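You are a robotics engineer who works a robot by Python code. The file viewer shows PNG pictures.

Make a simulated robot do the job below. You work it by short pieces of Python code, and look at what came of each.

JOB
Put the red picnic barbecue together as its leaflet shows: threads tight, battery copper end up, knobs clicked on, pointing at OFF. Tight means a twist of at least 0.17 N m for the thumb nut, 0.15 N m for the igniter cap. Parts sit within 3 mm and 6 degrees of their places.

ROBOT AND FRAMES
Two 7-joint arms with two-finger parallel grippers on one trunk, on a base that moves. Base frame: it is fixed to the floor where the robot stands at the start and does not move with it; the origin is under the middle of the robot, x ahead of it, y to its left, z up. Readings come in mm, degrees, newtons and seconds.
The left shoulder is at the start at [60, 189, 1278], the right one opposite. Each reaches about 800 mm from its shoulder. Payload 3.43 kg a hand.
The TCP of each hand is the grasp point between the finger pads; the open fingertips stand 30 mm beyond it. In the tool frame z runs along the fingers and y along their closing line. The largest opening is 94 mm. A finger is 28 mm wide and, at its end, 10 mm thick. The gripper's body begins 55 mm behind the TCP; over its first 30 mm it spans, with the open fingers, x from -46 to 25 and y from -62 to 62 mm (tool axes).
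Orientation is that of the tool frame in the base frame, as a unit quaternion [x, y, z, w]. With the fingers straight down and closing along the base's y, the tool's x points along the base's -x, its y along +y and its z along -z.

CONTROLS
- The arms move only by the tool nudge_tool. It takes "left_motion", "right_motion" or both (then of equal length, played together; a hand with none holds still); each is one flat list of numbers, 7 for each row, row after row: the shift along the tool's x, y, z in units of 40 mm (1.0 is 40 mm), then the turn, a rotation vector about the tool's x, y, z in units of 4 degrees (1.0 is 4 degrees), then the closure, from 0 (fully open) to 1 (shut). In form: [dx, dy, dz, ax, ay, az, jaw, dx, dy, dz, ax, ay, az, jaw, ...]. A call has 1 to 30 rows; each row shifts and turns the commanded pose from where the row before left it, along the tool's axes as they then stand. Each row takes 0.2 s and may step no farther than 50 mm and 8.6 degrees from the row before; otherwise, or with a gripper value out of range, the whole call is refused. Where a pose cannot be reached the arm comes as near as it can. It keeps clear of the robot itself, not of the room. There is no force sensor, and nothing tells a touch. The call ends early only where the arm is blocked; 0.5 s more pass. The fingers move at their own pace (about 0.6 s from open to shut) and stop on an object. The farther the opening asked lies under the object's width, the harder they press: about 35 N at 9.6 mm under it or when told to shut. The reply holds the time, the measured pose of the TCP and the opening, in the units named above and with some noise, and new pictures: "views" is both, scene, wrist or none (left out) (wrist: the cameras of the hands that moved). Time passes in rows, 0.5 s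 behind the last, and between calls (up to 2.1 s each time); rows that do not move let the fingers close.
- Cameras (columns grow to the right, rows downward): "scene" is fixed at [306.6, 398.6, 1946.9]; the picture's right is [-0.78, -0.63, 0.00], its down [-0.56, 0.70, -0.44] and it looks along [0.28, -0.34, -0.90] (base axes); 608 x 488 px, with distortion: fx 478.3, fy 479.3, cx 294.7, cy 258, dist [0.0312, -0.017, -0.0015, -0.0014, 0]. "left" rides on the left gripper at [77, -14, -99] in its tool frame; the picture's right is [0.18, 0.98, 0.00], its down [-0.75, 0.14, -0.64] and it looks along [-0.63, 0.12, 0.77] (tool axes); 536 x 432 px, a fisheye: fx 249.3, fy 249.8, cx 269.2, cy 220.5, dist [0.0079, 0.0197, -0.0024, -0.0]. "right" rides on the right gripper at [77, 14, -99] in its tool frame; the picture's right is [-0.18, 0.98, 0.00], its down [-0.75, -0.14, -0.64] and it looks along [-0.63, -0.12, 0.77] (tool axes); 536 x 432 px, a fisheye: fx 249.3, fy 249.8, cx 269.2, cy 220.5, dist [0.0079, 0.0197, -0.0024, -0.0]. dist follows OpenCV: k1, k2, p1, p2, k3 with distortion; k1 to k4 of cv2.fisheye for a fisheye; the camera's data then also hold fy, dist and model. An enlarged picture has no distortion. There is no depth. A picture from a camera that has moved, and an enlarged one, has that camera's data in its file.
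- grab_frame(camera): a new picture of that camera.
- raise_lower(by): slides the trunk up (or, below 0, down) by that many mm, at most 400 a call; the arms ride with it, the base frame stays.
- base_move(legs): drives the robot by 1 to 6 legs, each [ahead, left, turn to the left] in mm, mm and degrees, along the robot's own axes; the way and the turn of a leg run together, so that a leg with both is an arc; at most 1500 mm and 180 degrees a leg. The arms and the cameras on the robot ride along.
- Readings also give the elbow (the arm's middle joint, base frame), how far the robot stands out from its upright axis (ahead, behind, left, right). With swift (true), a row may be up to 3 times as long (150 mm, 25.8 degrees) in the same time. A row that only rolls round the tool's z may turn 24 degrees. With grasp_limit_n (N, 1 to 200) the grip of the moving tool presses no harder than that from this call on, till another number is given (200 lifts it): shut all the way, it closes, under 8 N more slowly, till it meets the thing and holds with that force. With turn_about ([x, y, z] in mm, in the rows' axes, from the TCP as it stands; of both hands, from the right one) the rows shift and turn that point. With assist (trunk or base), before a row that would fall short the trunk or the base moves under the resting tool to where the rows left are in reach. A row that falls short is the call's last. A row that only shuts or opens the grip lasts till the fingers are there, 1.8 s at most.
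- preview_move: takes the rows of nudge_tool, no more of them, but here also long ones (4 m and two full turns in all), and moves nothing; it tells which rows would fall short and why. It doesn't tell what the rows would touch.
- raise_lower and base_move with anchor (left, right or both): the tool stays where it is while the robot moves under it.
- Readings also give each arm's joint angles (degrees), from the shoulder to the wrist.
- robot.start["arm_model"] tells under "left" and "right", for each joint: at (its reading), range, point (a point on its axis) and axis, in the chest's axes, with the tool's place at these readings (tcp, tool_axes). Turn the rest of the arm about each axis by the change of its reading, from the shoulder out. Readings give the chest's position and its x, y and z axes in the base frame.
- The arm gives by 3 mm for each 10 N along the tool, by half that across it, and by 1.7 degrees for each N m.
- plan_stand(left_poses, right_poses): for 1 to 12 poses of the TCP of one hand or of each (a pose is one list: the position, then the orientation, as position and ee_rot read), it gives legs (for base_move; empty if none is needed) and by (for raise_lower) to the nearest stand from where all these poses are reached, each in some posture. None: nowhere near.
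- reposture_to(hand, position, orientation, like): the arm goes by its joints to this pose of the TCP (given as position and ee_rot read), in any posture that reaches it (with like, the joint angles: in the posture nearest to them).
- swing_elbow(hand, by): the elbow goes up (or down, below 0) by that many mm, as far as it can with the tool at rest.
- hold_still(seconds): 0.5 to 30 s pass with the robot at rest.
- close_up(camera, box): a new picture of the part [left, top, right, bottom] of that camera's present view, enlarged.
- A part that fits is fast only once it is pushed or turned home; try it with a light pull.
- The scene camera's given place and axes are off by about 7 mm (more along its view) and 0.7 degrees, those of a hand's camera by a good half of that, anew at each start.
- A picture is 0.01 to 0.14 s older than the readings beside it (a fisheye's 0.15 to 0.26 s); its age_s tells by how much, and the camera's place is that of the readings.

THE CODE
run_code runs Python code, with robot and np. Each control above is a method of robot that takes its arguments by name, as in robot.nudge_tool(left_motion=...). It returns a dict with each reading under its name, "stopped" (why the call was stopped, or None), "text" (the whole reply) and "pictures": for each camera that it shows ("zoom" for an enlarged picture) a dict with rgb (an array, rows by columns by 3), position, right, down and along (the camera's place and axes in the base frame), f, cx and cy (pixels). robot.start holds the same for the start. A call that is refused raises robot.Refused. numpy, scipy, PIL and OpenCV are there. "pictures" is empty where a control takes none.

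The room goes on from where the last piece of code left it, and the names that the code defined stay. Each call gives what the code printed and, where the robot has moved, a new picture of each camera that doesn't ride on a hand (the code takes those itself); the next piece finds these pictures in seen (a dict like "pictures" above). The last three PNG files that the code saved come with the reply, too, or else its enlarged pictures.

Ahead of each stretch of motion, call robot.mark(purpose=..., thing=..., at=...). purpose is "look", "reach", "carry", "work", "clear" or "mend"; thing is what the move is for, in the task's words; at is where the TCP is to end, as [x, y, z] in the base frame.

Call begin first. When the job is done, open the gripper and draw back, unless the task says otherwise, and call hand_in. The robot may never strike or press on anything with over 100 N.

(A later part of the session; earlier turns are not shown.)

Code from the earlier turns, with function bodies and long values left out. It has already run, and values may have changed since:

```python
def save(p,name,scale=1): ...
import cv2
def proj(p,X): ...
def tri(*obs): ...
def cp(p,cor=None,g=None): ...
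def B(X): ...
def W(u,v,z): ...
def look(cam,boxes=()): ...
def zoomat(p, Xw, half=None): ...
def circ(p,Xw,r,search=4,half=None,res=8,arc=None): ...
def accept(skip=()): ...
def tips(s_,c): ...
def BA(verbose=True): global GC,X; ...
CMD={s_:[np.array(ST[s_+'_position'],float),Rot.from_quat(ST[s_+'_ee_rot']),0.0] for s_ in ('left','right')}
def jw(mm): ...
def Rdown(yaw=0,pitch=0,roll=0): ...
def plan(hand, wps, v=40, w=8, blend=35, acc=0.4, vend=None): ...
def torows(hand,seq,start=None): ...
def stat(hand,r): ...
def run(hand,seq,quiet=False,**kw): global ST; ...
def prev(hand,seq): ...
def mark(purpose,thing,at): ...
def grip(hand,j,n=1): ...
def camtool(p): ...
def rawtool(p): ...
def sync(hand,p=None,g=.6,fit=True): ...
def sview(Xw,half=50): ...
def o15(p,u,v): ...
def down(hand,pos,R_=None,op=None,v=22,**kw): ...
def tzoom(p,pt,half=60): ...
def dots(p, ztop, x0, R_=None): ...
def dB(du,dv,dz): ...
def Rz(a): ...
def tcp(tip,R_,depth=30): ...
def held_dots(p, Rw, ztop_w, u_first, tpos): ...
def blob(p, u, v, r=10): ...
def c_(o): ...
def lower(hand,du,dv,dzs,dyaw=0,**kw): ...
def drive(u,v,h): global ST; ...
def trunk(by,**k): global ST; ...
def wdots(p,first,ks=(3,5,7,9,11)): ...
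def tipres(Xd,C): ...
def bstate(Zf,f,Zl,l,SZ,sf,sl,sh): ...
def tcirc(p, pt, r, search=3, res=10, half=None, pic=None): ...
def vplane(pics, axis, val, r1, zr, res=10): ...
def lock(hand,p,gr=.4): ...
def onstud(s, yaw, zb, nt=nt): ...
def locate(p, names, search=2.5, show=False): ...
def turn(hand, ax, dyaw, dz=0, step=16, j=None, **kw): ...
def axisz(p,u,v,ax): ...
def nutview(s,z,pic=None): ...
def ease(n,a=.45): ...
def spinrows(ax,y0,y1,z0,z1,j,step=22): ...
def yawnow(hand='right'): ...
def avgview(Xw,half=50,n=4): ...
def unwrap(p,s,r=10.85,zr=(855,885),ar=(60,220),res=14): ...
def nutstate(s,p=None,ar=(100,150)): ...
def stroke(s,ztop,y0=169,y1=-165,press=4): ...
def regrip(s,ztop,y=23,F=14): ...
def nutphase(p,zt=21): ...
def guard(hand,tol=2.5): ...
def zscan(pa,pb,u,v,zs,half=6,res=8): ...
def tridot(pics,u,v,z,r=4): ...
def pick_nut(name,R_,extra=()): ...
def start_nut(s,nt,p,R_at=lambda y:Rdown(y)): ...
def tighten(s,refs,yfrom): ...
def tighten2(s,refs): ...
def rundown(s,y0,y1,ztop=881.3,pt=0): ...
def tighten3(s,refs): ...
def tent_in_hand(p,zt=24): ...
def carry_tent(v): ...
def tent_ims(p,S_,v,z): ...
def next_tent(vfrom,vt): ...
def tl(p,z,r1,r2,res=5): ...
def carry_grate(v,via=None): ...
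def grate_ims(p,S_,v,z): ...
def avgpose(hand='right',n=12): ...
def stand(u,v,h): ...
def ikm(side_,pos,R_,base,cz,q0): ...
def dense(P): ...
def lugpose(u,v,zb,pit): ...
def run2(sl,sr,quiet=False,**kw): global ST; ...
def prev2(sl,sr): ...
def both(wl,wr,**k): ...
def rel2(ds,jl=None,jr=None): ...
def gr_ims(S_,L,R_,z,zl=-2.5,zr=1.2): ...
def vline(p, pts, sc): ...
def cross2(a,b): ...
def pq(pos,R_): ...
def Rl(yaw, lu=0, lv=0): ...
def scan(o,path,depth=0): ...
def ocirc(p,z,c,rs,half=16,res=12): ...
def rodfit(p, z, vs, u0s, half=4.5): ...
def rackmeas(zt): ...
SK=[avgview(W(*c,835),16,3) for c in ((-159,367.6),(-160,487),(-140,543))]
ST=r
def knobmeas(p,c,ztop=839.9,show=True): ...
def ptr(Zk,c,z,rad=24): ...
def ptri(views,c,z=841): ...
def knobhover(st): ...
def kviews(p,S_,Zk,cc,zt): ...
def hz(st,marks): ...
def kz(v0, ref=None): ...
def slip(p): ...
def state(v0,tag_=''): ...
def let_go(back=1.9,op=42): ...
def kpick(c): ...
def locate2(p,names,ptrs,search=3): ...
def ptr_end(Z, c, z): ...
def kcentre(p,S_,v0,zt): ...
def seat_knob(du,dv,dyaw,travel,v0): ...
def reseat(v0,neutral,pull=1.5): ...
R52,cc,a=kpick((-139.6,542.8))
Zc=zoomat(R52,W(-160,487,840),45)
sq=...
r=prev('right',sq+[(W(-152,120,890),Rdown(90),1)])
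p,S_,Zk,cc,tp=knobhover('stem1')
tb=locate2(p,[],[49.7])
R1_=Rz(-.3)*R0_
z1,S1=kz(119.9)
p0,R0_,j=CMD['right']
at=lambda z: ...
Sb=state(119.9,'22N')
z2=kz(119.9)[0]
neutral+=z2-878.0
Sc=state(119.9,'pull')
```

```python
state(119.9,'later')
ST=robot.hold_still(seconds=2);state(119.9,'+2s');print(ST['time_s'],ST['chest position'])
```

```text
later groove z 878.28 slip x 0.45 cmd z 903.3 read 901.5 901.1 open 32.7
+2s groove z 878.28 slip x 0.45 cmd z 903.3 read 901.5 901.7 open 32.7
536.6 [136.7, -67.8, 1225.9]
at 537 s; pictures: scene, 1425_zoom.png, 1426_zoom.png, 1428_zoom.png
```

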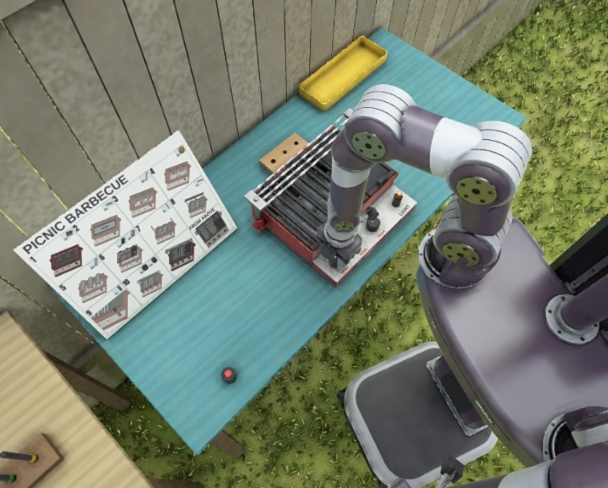

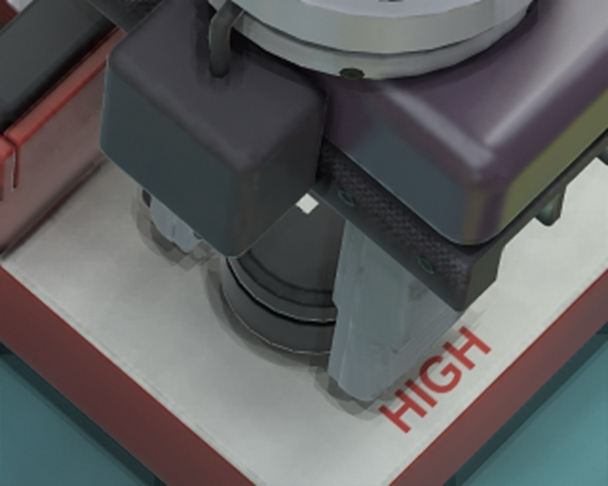

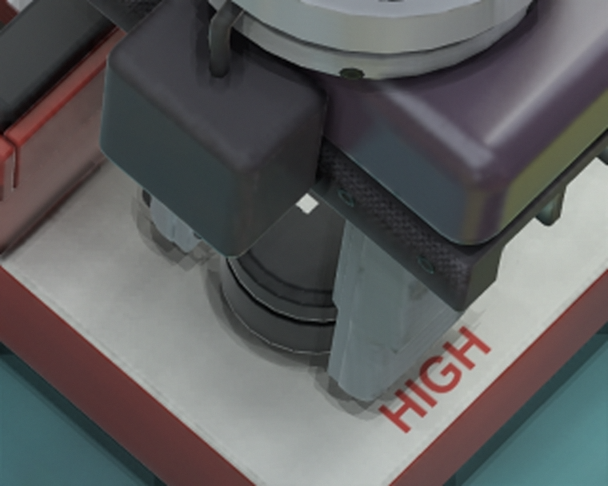

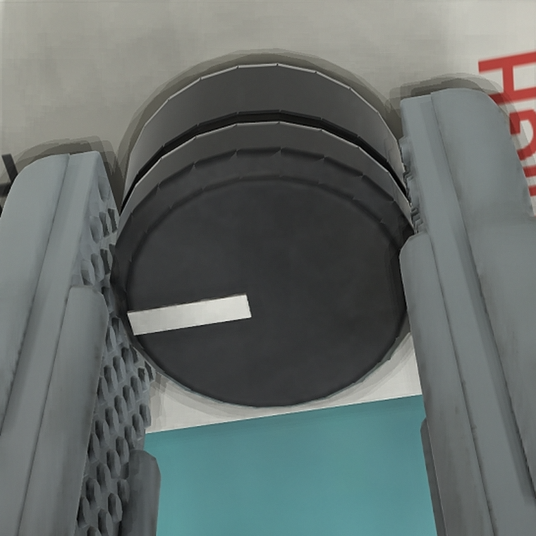

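```python
mark('clear','knob',W(-170,170,950))
run('right',grip('right',jw(42)),grasp_limit_n=200,quiet=True);S_=state(119.9,'open')
p,=look('right');Zo=tzoom(p,[0,0,20],55);save(Zo,'t1.png')
# the cap, from stored pictures
Xc,r_,v_=circ(SK[1],W(-160,487,854),7.2,3);print(B(Xc).round(2),r_)
Xd,r2,v2=circ(Zc,W(-160,487,854),7.2,4);print(B(Xd).round(2),r2)
q1=proj(cp(SK[1]),Xc)[0];q2=proj(cp(Zc),Xd)[0];Xt,e=tri((cp(SK[1]),*q1),(cp(Zc),*q2));ct=B(Xt);print(ct,e)
save(np.vstack([np.hstack([ocirc(q,round(z,1),ct[:2],rs,20,10) for z,rs in ((ct[2],[7,8]),(ct[2]-3,[8,15.5]),(820.7,[15.5]))]) for q in (Zc,SK[1])]),'t0.png')
```

```text
open groove z 878.28 slip x 2.18 cmd z 903.3 read 903.3 902.5 open 41.4
[-159.31  486.91  854.  ] 7.2454732077222825
[-159.42  487.19  854.  ] 6.965550226691958
[-159.34062571  486.9572678   853.8       ] [0.1, 0.1]
at 537 s; pictures: scene, t1.png, t0.png
```

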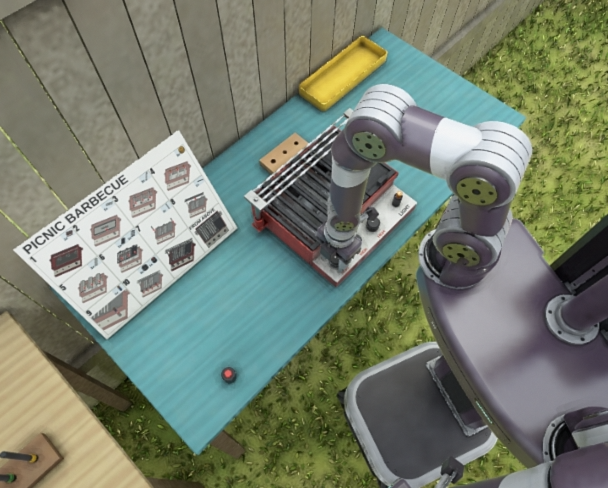

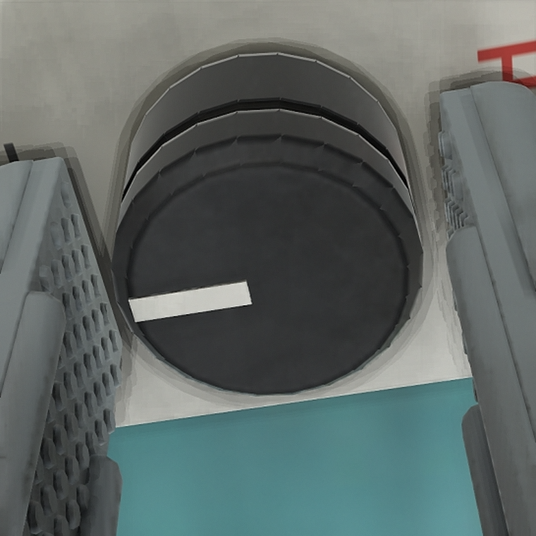

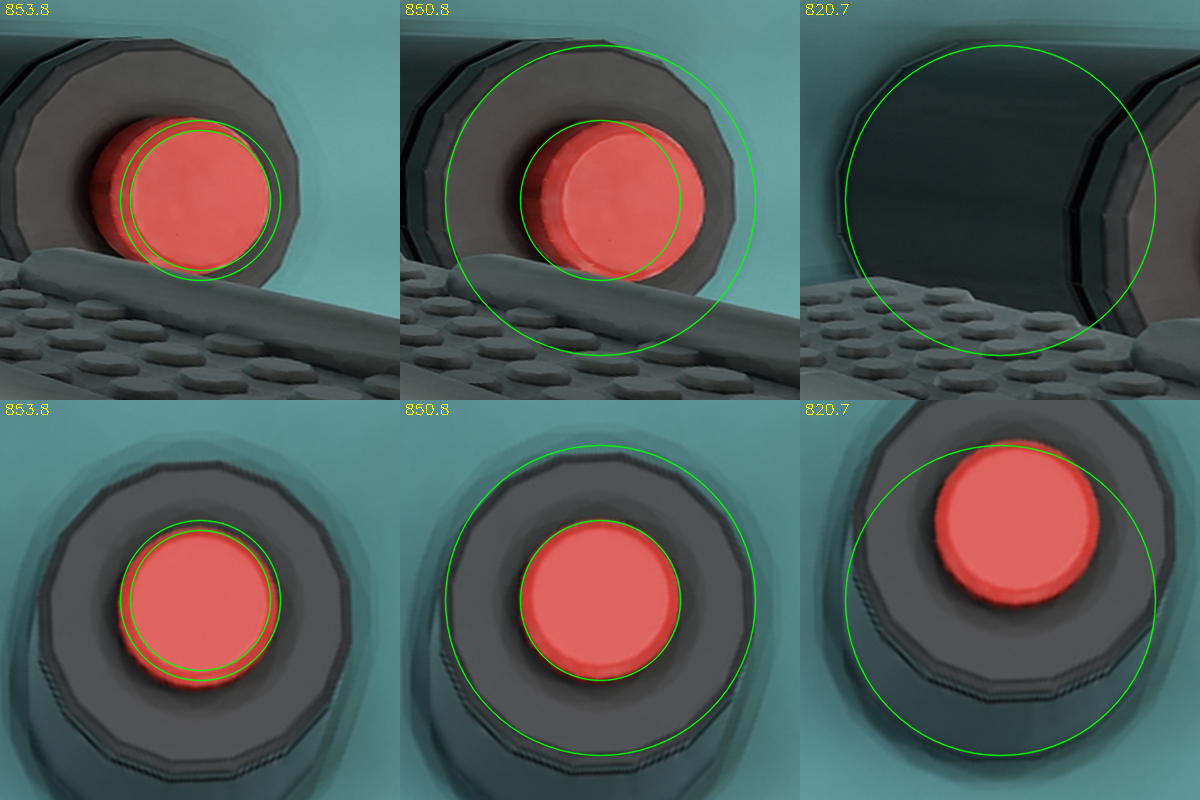

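```python
pc=W(-159.3,487,856);RC=Rdown(113.5)
mark('reach','igniter cap',pc)
p0=CMD['right'][0]
sq=plan('right',[(p0+[0,0,38],None,None),(W(-170,190,948),Rdown(94),None),(W(-162,420,935),RC,jw(44)),(pc+[0,0,62],None,None),(pc+[0,0,36],None,None)],blend=[12,25,30,12],v=42,vend=.25)
r=prev('right',sq+[(pc,RC,1)]);assert 'every row is in reach' in r['text']
run('right',sq)
R53,=look('right');save(R53,'p.png',2);print(B(camtool(R53)[0]))
Zc2=zoomat(R53,W(-159.3,487,842),42);Xd,r2,v2=circ(Zc2,W(-159.3,487,853.8),7.0,3.5);print(B(Xd).round(2),r2);ct=B(Xd)
save(np.hstack([ocirc(Zc2,round(z,1),ct[:2],rs,20,10) for z,rs in ((853.8,[7,8]),(849,[8,15.5]),(820.7,[16]))]),'t0.png')
```

```text
14 rows: every row is in reach
t=541.1 right at [-159.2  487.2  891.4] err [ 0.1  0.2 -0.6] rot [0.07 0.09 0.03] open 44.3 q [4.7, 71.4, -7.1, 85.5, 0.3, 30.1, -50.3] chest z 1226.8 
[-160.49403183  486.79270715  892.78094491]
[-160.05  489.13  853.8 ] 7.098439026401465
at 541 s; pictures: scene, p.png, t0.png
```

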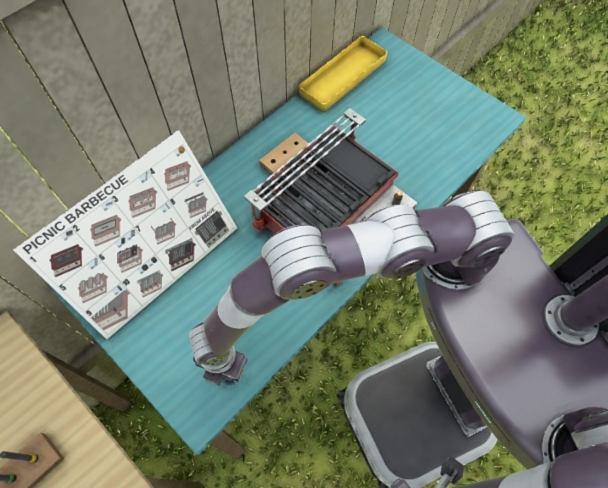

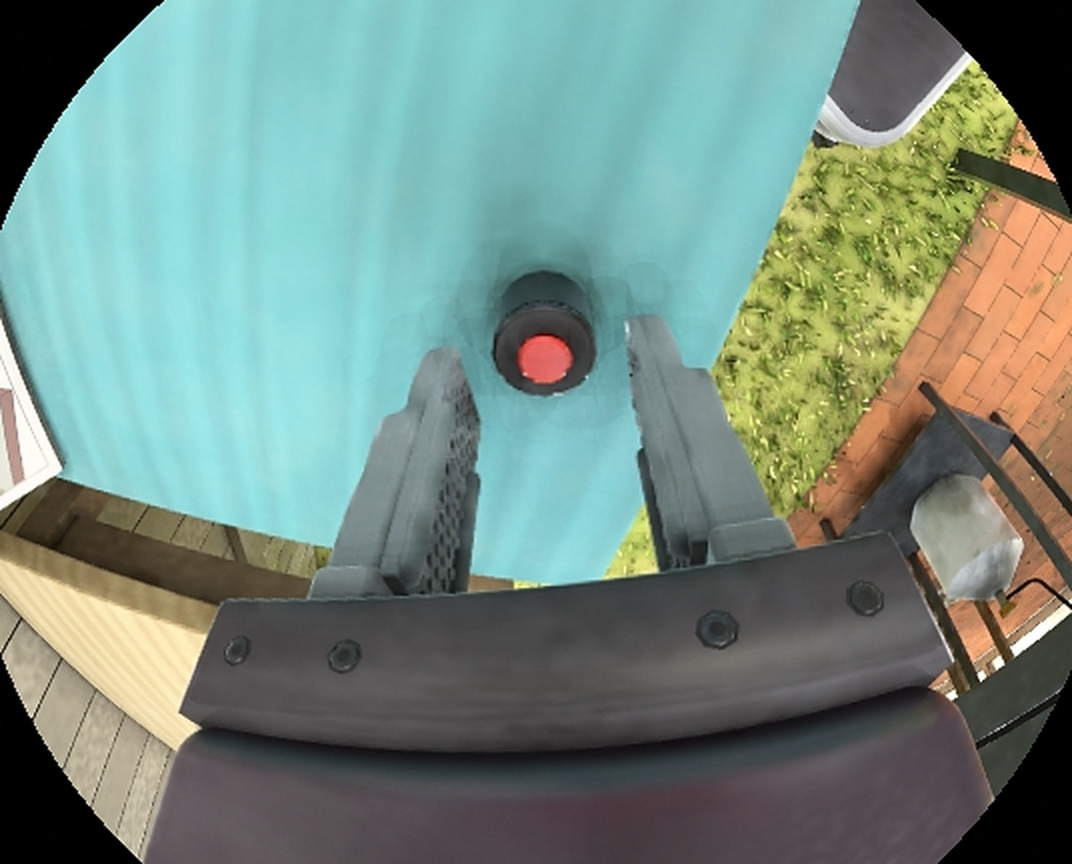

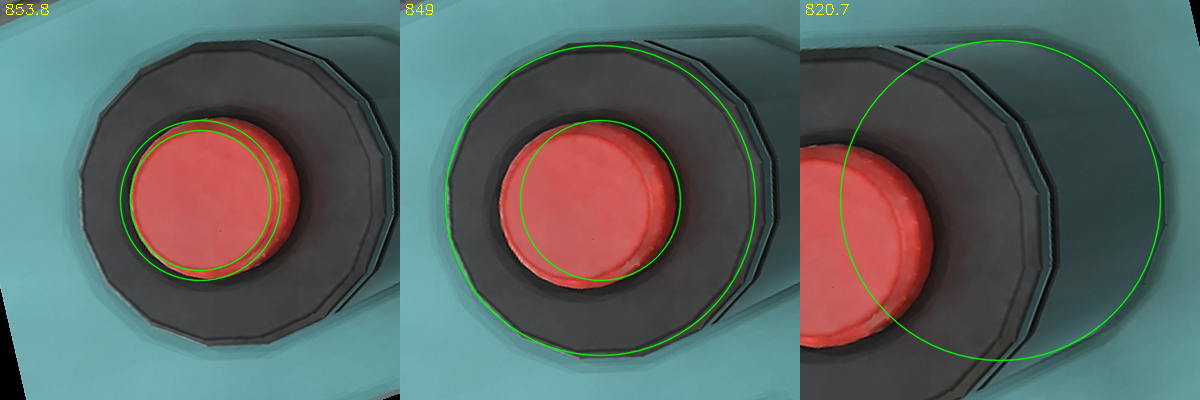

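```python
lock('right',R53,.3)
down('right',W(-160.0,488.5,856.7),Rdown(113.5),v=20,quiet=True);guard('right',3)
run('right',grip('right',1),grasp_limit_n=16)
assert 28<ST['right_opening']<34
CMD['right'][0]=CMD['right'][0]+dB(1.2,-.3,-.8)
mark('carry','igniter cap',W(-152,-114.9,930))
b=B(CMD['right'][0])
sq=plan('right',[(W(b[0],b[1],895),None,None),(W(-168,300,950),None,None),(W(-168,-20,972),None,None),(W(-153,-114.3,972),None,None),(W(-153,-114.3,958),None,None)],blend=[18,40,25,7],v=42,acc=.3,vend=.25)
r=prev('right',sq+[(W(-152,-115,925),Rdown(113.5),1)]);assert 'every row is in reach' in r['text']
run('right',sq);assert 28<ST['right_opening']<34
C0,=look('right');save(C0,'p.png',2);print(B(camtool(C0)[0]))
S_=avgview(W(-152,-115,915),24,2);Zk=tzoom(C0,[0,0,25],55)
save(np.hstack([Zk['rgb'],cv2.resize(S_['rgb'],(668,536))]),'t1.png')
```

```text
lock [-1.21 -0.1   0.78] [ 0.03  0.05 -0.01]
t=543.5 right at [-159.1  485.9  856.2] err [ 0.9 -2.6 -0.5] rot [0.16 0.03 0.03] open 31.2 q [4.7, 76.8, -6.3, 80.7, 0.1, 28.6, -50.1] chest z 1226.8 
20 rows: every row is in reach
t=548.5 right at [-154.9 -116.4  957.5] err [-1.9 -2.1 -0.5] rot [0.23 0.12 0.03] open 31.2 q [106.9, 35.0, 13.7, 129.0, 0.9, 2.4, -153.0] chest z 1223.9 
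[-153.55465307 -114.57866945  957.15805765]
at 548 s; pictures: scene, p.png, t1.png
```

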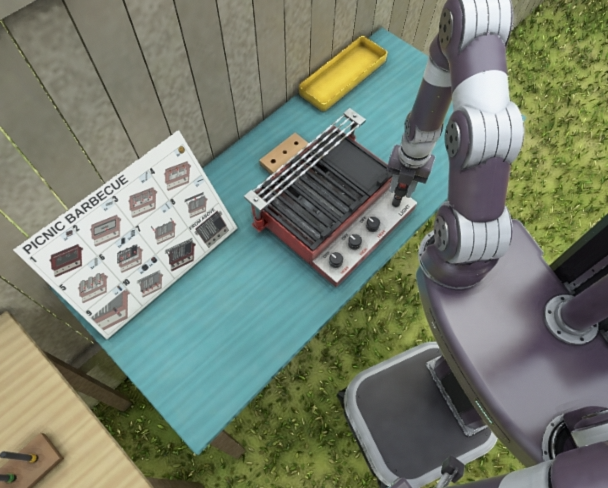

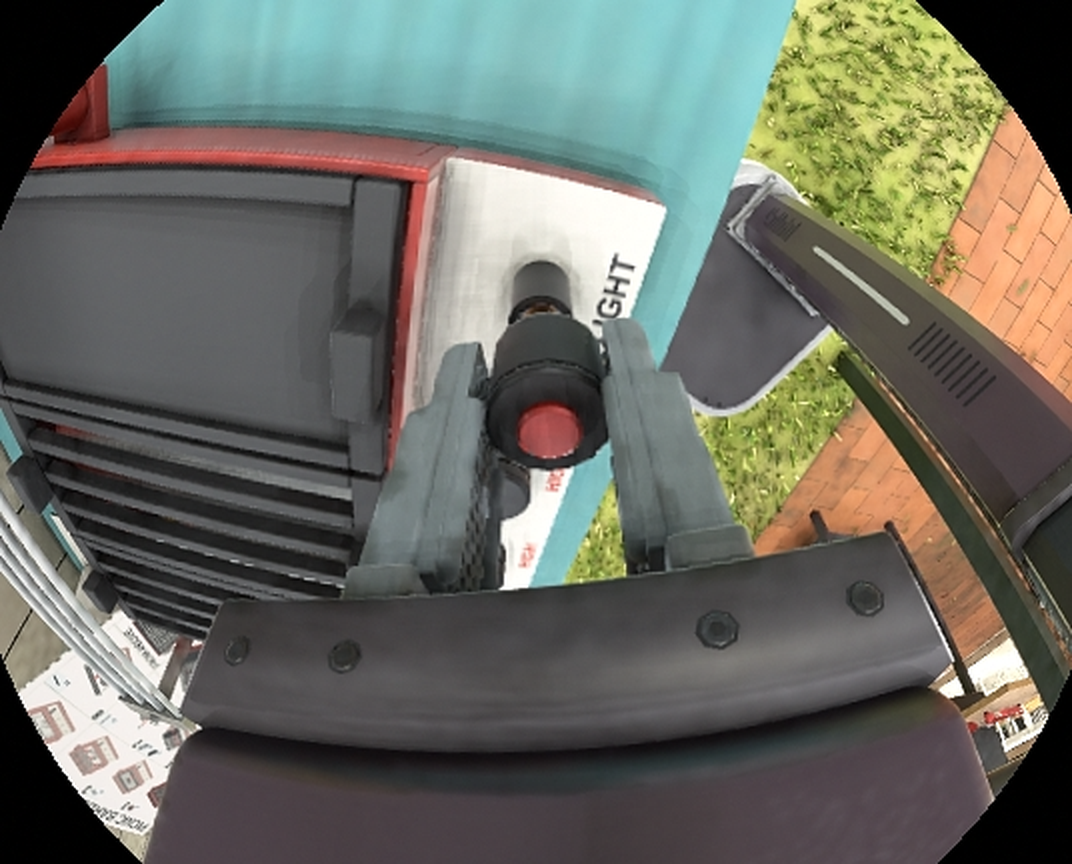

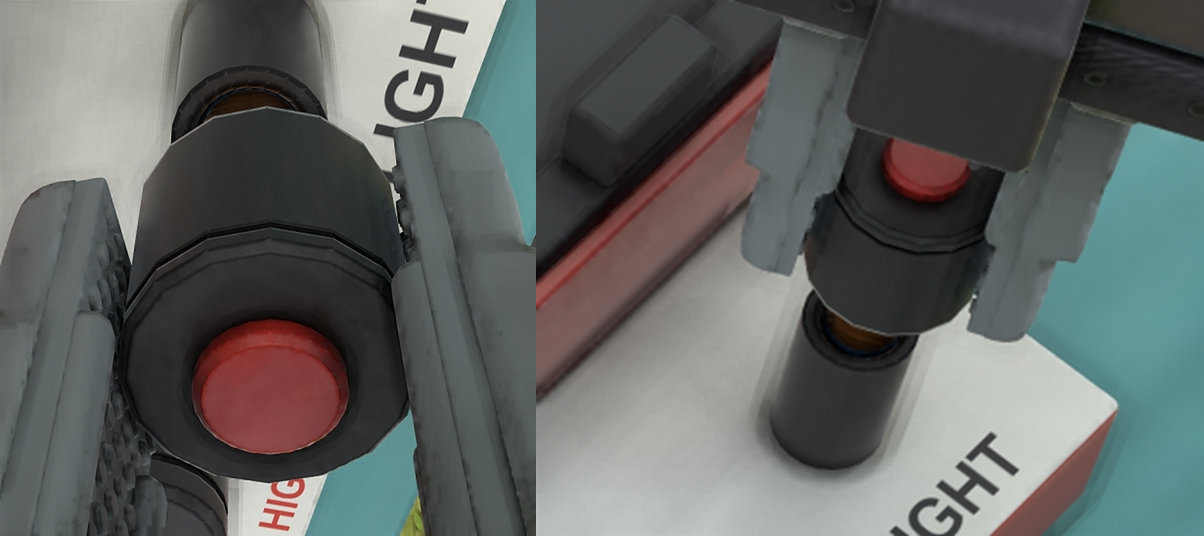

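```python
Zt=zoomat(C0,W(-152,-115,885),40)
Zb=tzoom(C0,[0,0,0],30);tp=B(camtool(C0)[0])
Xd,r2,v2=circ(Zb,W(tp[0],tp[1],tp[2]-2.2),7.0,3);print(B(Xd).round(2),r2)
Xs,r3,v3=circ(S_,W(tp[0],tp[1],tp[2]-2.2),7.0,3);print(B(Xs).round(2),r3)
c=B(Xd)[:2];zt=tp[2]-2.2
c0=(-152,-114.9)
save(np.vstack([np.hstack([ocirc(a_,round(zt,1),c,[7],18,9),ocirc(b_,round(zt-33,1),c,[16],18,9),ocirc(d_,899.3,c0,[11],18,9),ocirc(d_,865,c0,[11],18,9)]) for a_,b_,d_ in ((Zb,Zk,Zt),(S_,S_,S_))]),'t0.png');print(tp,c)
```

```text
[-153.65 -114.45  954.96] 6.937020534317445
[-154.88 -113.25  954.96] 7.049412146548983
[-153.55465307 -114.57866945  957.15805765] [-153.65306188 -114.45490831]
at 548 s; pictures: t0.png
```

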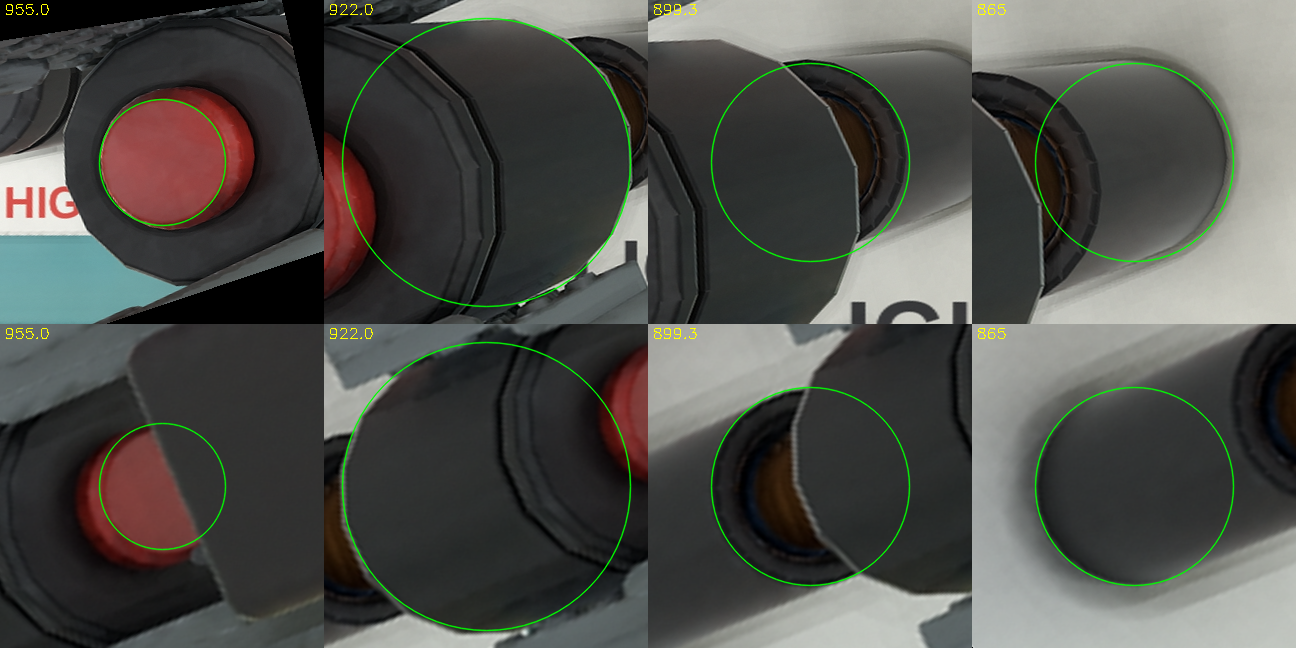

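```python
import inspect
p0=CMD['right'][0].copy()
pa=p0+dB(1.9,-0.45,-4); pb=pa.copy(); pb[2]=938.5
mark('carry','igniter cap',np.r_[pa[:2],930])
seq=plan('right',[(pa,None,None),(pb,None,None)],v=8,blend=2)
r=run('right',seq,grasp_limit_n=18)
print(B(np.array(r['right_position'])))
s=spinrows(pb,113.5,-200,934,930,1,step=22)
prev('right',s)
hp=look('right')[0]
print(B(camtool(hp)[0]))
Zs=avgview(W(-152,-114.9,905),40,4)
save(Zs['rgb'],'a.png',1)
z=tzoom(hp,[0,0,30],70);save(z['rgb'],'b.png',1)
```

```text
t=549.7 right at [-151.2 -115.3  937.9] err [-0.1 -0.6 -0.6] rot [0.23 0.12 0.03] open 31.0 q [106.8, 38.5, 15.0, 126.6, 0.5, 0.1, -152.5] chest z 1223.9 
[-151.19460822 -115.33877436  937.9       ]
16 rows: every row is in reach
[-152.78835576 -115.77751821  937.44850726]
at 550 s; pictures: scene, a.png, b.png
```

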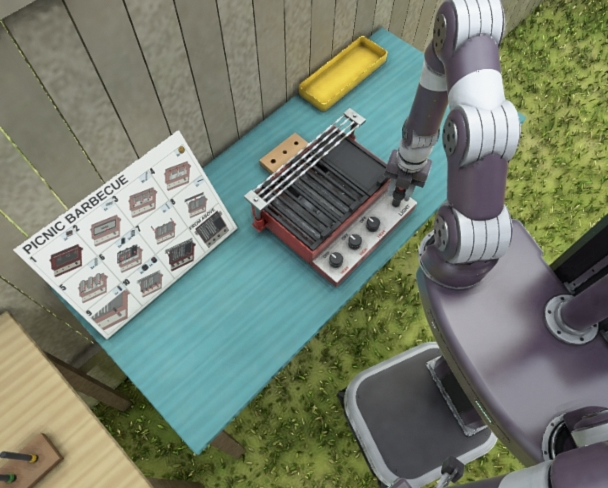

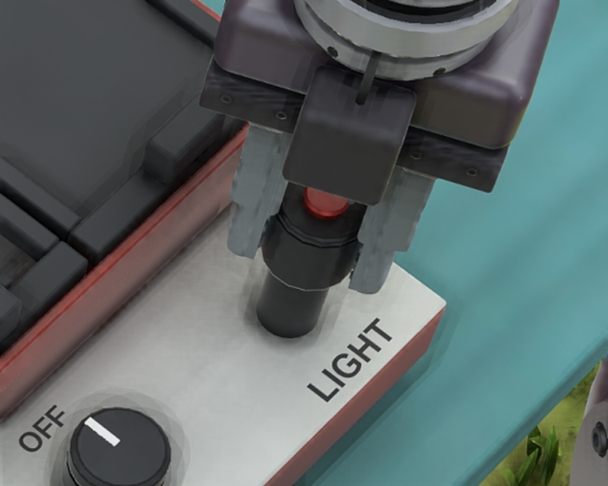

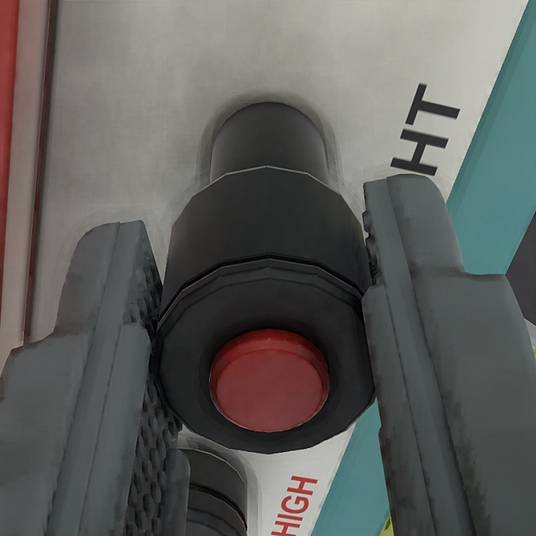

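```python
tc=B(camtool(z)[0]);print(tc)
ims=[ocirc(z,865,(-152,-114.9),[11],20,12),ocirc(z,tc[2]-35.2,(-152,-114.9),[16],20,12),ocirc(z,tc[2]-2.2,(-152,-114.9),[7.5,8],20,12)]
ims2=[ocirc(Zs,865,(-152,-114.9),[11],20,12),ocirc(Zs,tc[2]-35.2,(-152,-114.9),[16],20,12),ocirc(Zs,tc[2]-2.2,(-152,-114.9),[7.5,8],20,12)]
im=np.vstack([np.hstack(ims),np.hstack(ims2)]).astype(float)
save((255*(im/255)**.6).astype(np.uint8),'a.png',1)
```

```text
[-152.78835576 -115.77751821  937.44850726]
at 550 s; pictures: a.png
```

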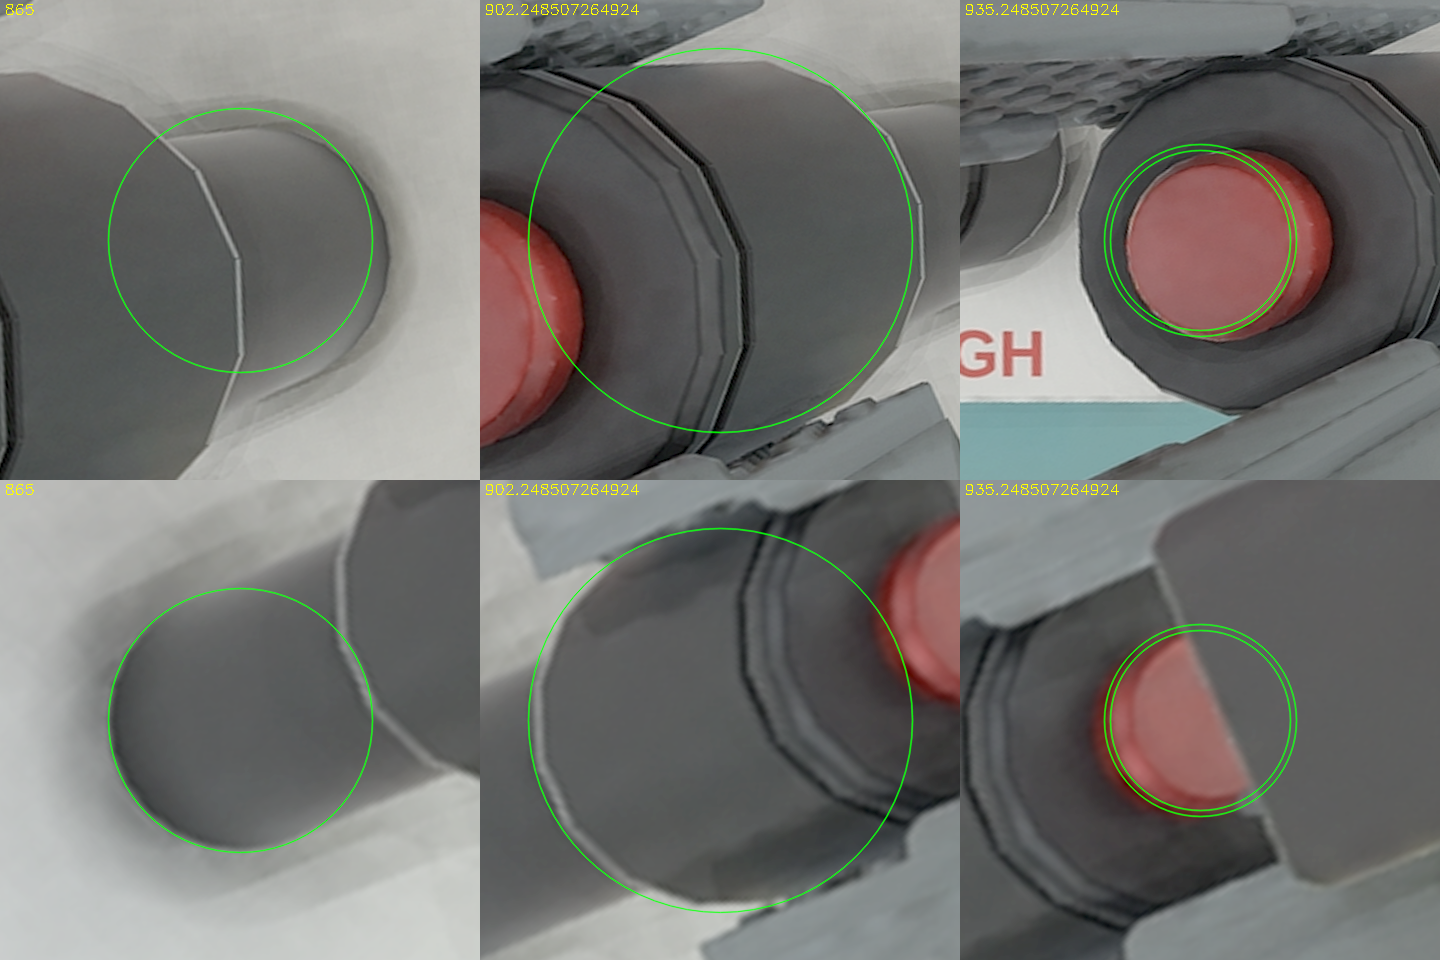

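```python
mark('carry','igniter cap',np.r_[CMD['right'][0][:2],929.5])
r=lower('right',0,0,[2,4.5,7,9])
def tz(n=6):
    a=[B(camtool(look('right')[0])[0]) for _ in range(n)];return np.mean(a,0),np.std(a,0)
print(tz())
hp=look('right')[0]
z1=tzoom(hp,[0,0,30],70);save(z1['rgb'],'b.png',1)
Zs1=avgview(W(-152,-114.9,905),40,4)
save(Zs1['rgb'],'a.png',1)
```

```text
t=550.8 right at [-152.  -115.4  930.4] err [-0.9 -0.7  0.9] rot [0.23 0.12 0.03] open 31.0 q [106.6, 37.4, 18.2, 124.4, 0.2, 0.1, -152.2] chest z 1219.8 
(array([-152.92394165, -116.03170174,  932.24487935]), array([2.84217094e-14, 1.42108547e-14, 0.00000000e+00]))
at 551 s; pictures: scene, b.png, a.png
```

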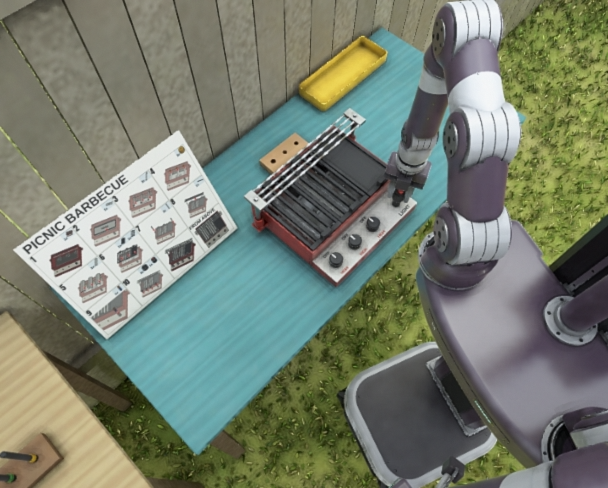

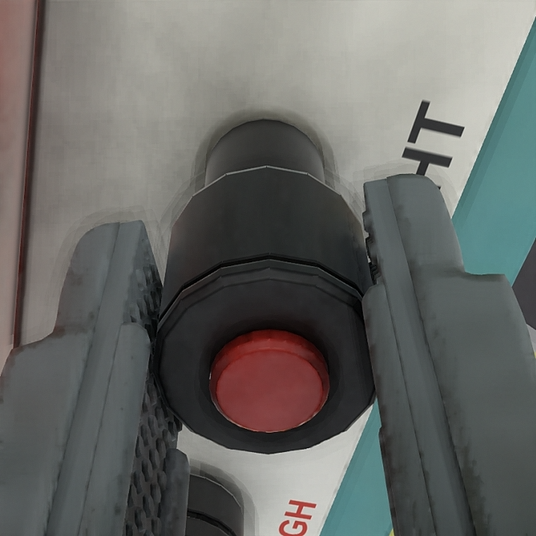

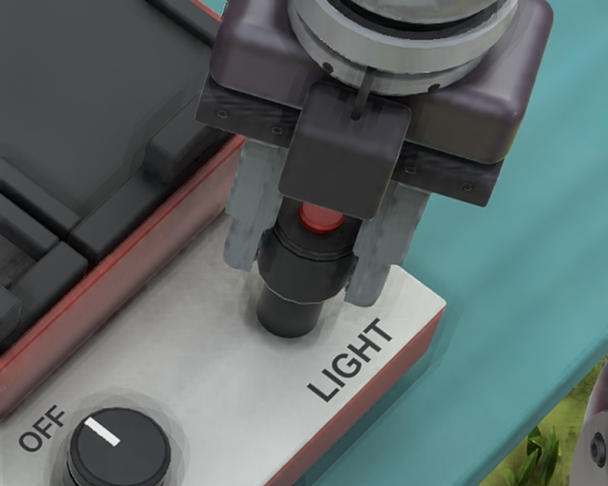

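```python
def shift(A,Bm,box):
    x0,y0,x1,y1=box
    a=cv2.cvtColor(A['rgb'],cv2.COLOR_RGB2GRAY).astype(np.float32);b=cv2.cvtColor(Bm['rgb'],cv2.COLOR_RGB2GRAY).astype(np.float32)
    m=cv2.matchTemplate(b,a[y0:y1,x0:x1],cv2.TM_CCOEFF_NORMED);y,x=np.unravel_index(m.argmax(),m.shape)
    dx=.5*(m[y,x-1]-m[y,x+1])/(m[y,x-1]-2*m[y,x]+m[y,x+1]);dy=.5*(m[y-1,x]-m[y+1,x])/(m[y-1,x]-2*m[y,x]+m[y+1,x])
    return np.array([x+dx-x0,y+dy-y0]),m.max()
def px(p,X): return proj(p,np.array(X,float))[0]
for nm,box,zz in [('cap',(275,195,350,270),930),('body',(215,20,480,170),1010)]:
    s_,m=shift(Zs,Zs1,box);e=px(Zs,W(-152,-115,zz-1))-px(Zs,W(-152,-115,zz))
    print(nm,s_.round(2),round(float(m),2),e.round(2),'dz',(s_@e/(e@e)).round(2),'perp px',(np.cross(e,s_)/np.linalg.norm(e)).round(2))
tc=932.2
ims2=[ocirc(Zs1,zz,(-152,-114.9),[16],20,12) for zz in (892,894,896)]
ims=[ocirc(Zs,zz,(-152,-114.9),[16],20,12) for zz in (900,902,904)]
im=np.vstack([np.hstack(ims),np.hstack(ims2)]).astype(float)
save((255*(im/255)**.6).astype(np.uint8),'a.png',1)
```

```text
cap [-4.44 13.99] 0.97 [-0.56  1.66] dz 8.36 perp px -0.29
body [-5.02 15.41] 0.96 [-0.64  1.88] dz 8.18 perp px -0.2
at 551 s; pictures: a.png
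```

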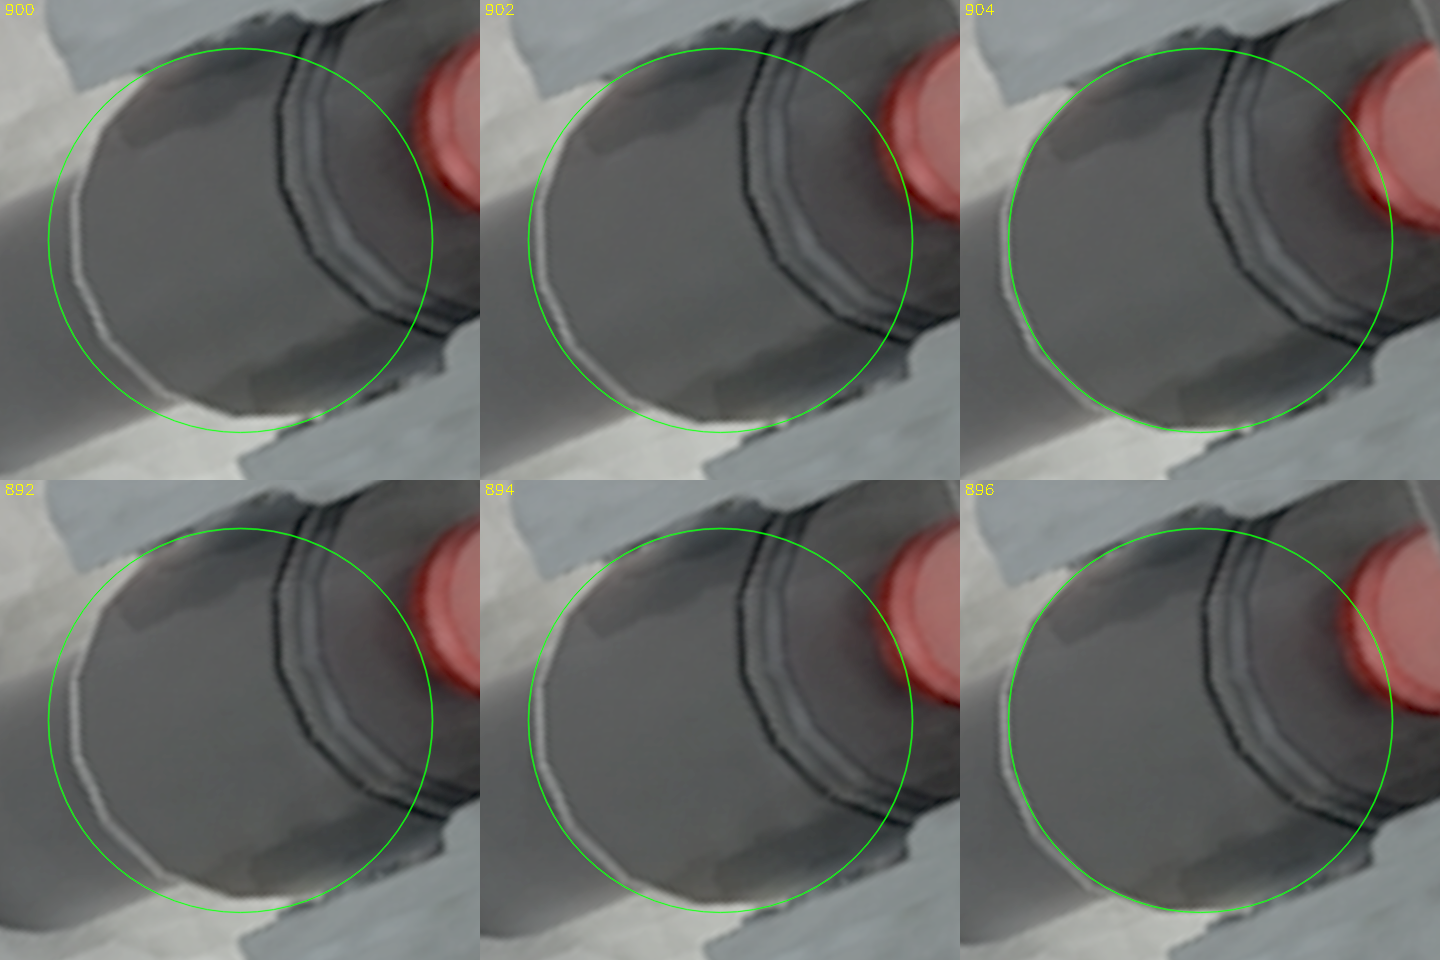

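```python
mark('work','igniter cap',CMD['right'][0]-[0,0,2.5])
r=lower('right',0,0,[1.5,2.5])
Zs2=avgview(W(-152,-114.9,905),40,4)
for nm,box,zz in [('cap',(275,195,350,270),930),('body',(215,20,480,170),1010)]:
    s_,m=shift(Zs,Zs2,box);e=px(Zs,W(-152,-115,zz-1))-px(Zs,W(-152,-115,zz))
    print(nm,s_.round(2),round(float(m),2),e.round(2),'dz',(s_@e/(e@e)).round(2),'perp px',(np.cross(e,s_)/np.linalg.norm(e)).round(2))
hp=look('right')[0]
z2=tzoom(hp,[0,0,30],70);save(z2['rgb'],'b.png',1)
```

```text
t=551.4 right at [-152.  -115.5  930.4] err [-0.9 -0.8  3.4] rot [0.23 0.12 0.03] open 31.0 q [106.7, 37.5, 18.2, 124.2, 0.2, 0.3, -152.2] chest z 1219.9 
cap [-4.44 13.95] 0.98 [-0.56  1.66] dz 8.34 perp px -0.28
body [-5.04 15.25] 0.97 [-0.64  1.88] dz 8.1 perp px -0.13
at 551 s; pictures: scene, b.png
```

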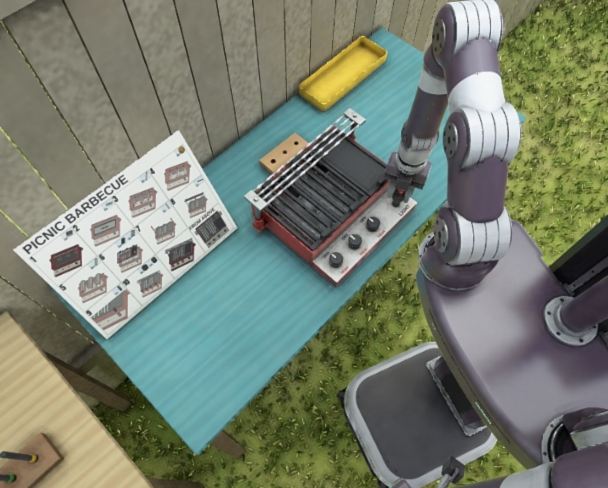

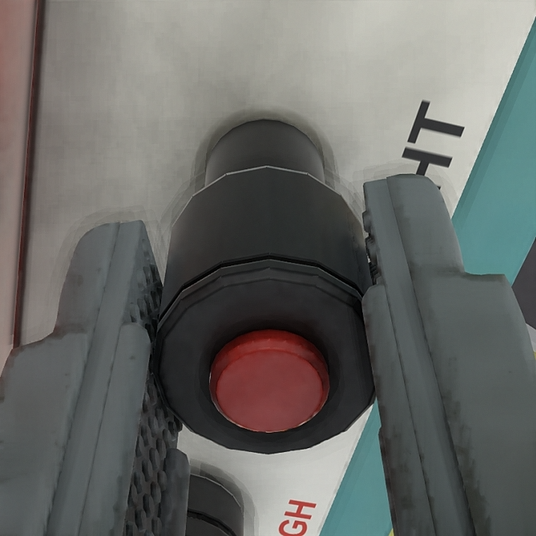

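```python
AXC=CMD['right'][0].copy()
mark('work','igniter cap',np.r_[AXC[:2],926.5])
s=spinrows(AXC,113.5,-200,927,926.5,1,step=22)
r=run('right',s,grasp_limit_n=18)
Zs3=avgview(W(-152,-114.9,905),40,4)
hp=look('right')[0]
z3=tzoom(hp,[0,0,30],70);save(z3['rgb'],'b.png',1);save(Zs3['rgb'],'a.png',1)
print(r["right joints allow a turn about the tool's z of"])
```

```text
t=555.0 right at [-153.8 -115.6  929.4] err [-2.7 -0.8  2.9] rot [-0.22  0.05  0.07] open 31.0 q [106.6, 35.7, 20.7, 123.3, 136.4, -0.2, 25.0] chest z 1216.1 
[170.0, -360.0]
at 555 s; pictures: scene, b.png, a.png
```

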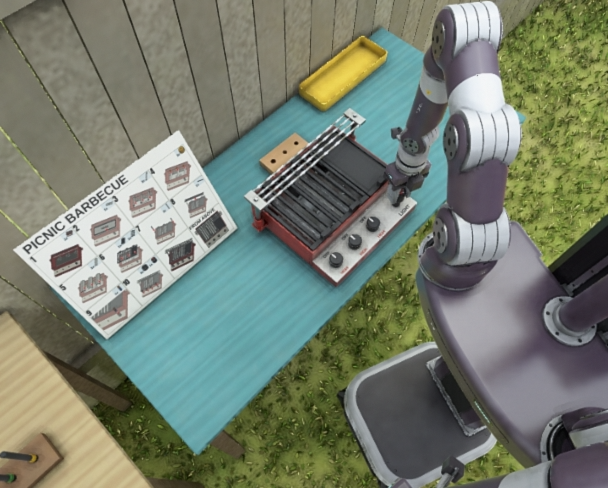

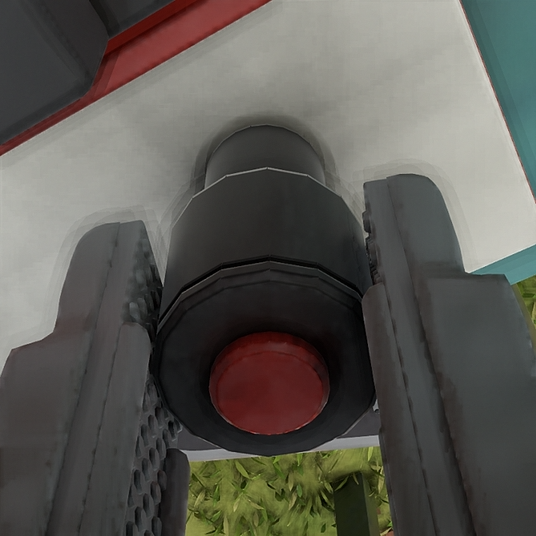

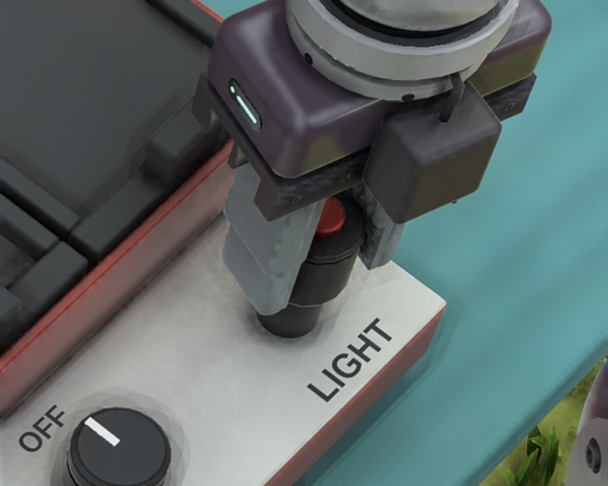

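```python
ims=[ocirc(Zs2,zz,(-152,-114.9),[16],20,12) for zz in (894,895,896)]
ims2=[ocirc(Zs3,zz,(-152,-114.9),[16],20,12) for zz in (892.5,893.5,894.5)]
im=np.vstack([np.hstack(ims),np.hstack(ims2)]).astype(float)
save((255*(im/255)**.6).astype(np.uint8),'a.png',1)
# hand view: tube foot row -> height of the tool
def footz(zz):
    g=cv2.cvtColor(zz['rgb'],cv2.COLOR_RGB2GRAY).astype(float)[:,258:276].mean(1)
    return g
for zz in (z,z1,z2,z3):
    g=footz(zz);d=np.diff(g);print(np.argsort(d[90:150])[:3]+90,np.argsort(-d[150:180])[:2]+150)
s=spinrows(AXC,-200,-360,926.5,926,1,step=22)
prev('right',s)
print(robot.start['arm_model']['right'])
```

```text
[101 100  92] [165 166]
[119 118 117] [165 166]
[118 119 117] [165 166]
[124 125 115] [167 166]
9 rows: every row is in reach
{'at': [44.38, 19.08, 16.08, 109.25, -0.01, 35.58, -44.39], 'range': [[-129.0, 129.0], [-18.0, 155.0], [-26.0, 95.0], [2.0, 147.0], [-164.0, 164.0], [-115.0, 55.0], [-172.0, 172.0]], 'point': [[58.8, -188.7, -99.5], [58.7, -188.7, 0.5], [95.7, -225.0, 150.5], [181.2, -308.8, 260.5], [237.4, -363.8, 210.3], [314.0, -438.6, 60.8], [314.1, -438.6, -9.2]], 'axis': [[0.001, -0.0001, -1.0], [0.6995, 0.7147, 0.0006], [0.6995, 0.7147, 0.0006], [0.6995, 0.7147, 0.0006], [0.4166, -0.407, -0.8129], [0.6994, 0.7147, 0.0006], [0.0009, -0.0001, -1.0]], 'slides': [False, False, False, False, False, False, False], 'tcp': [314.2, -438.7, -144.2], 'tool_axes': [[-1.0, -0.0001, -0.0009], [-0.0001, 1.0, -0.0001], [0.0009, -0.0001, -1.0]]}
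at 555 s; pictures: scene, a.png
```

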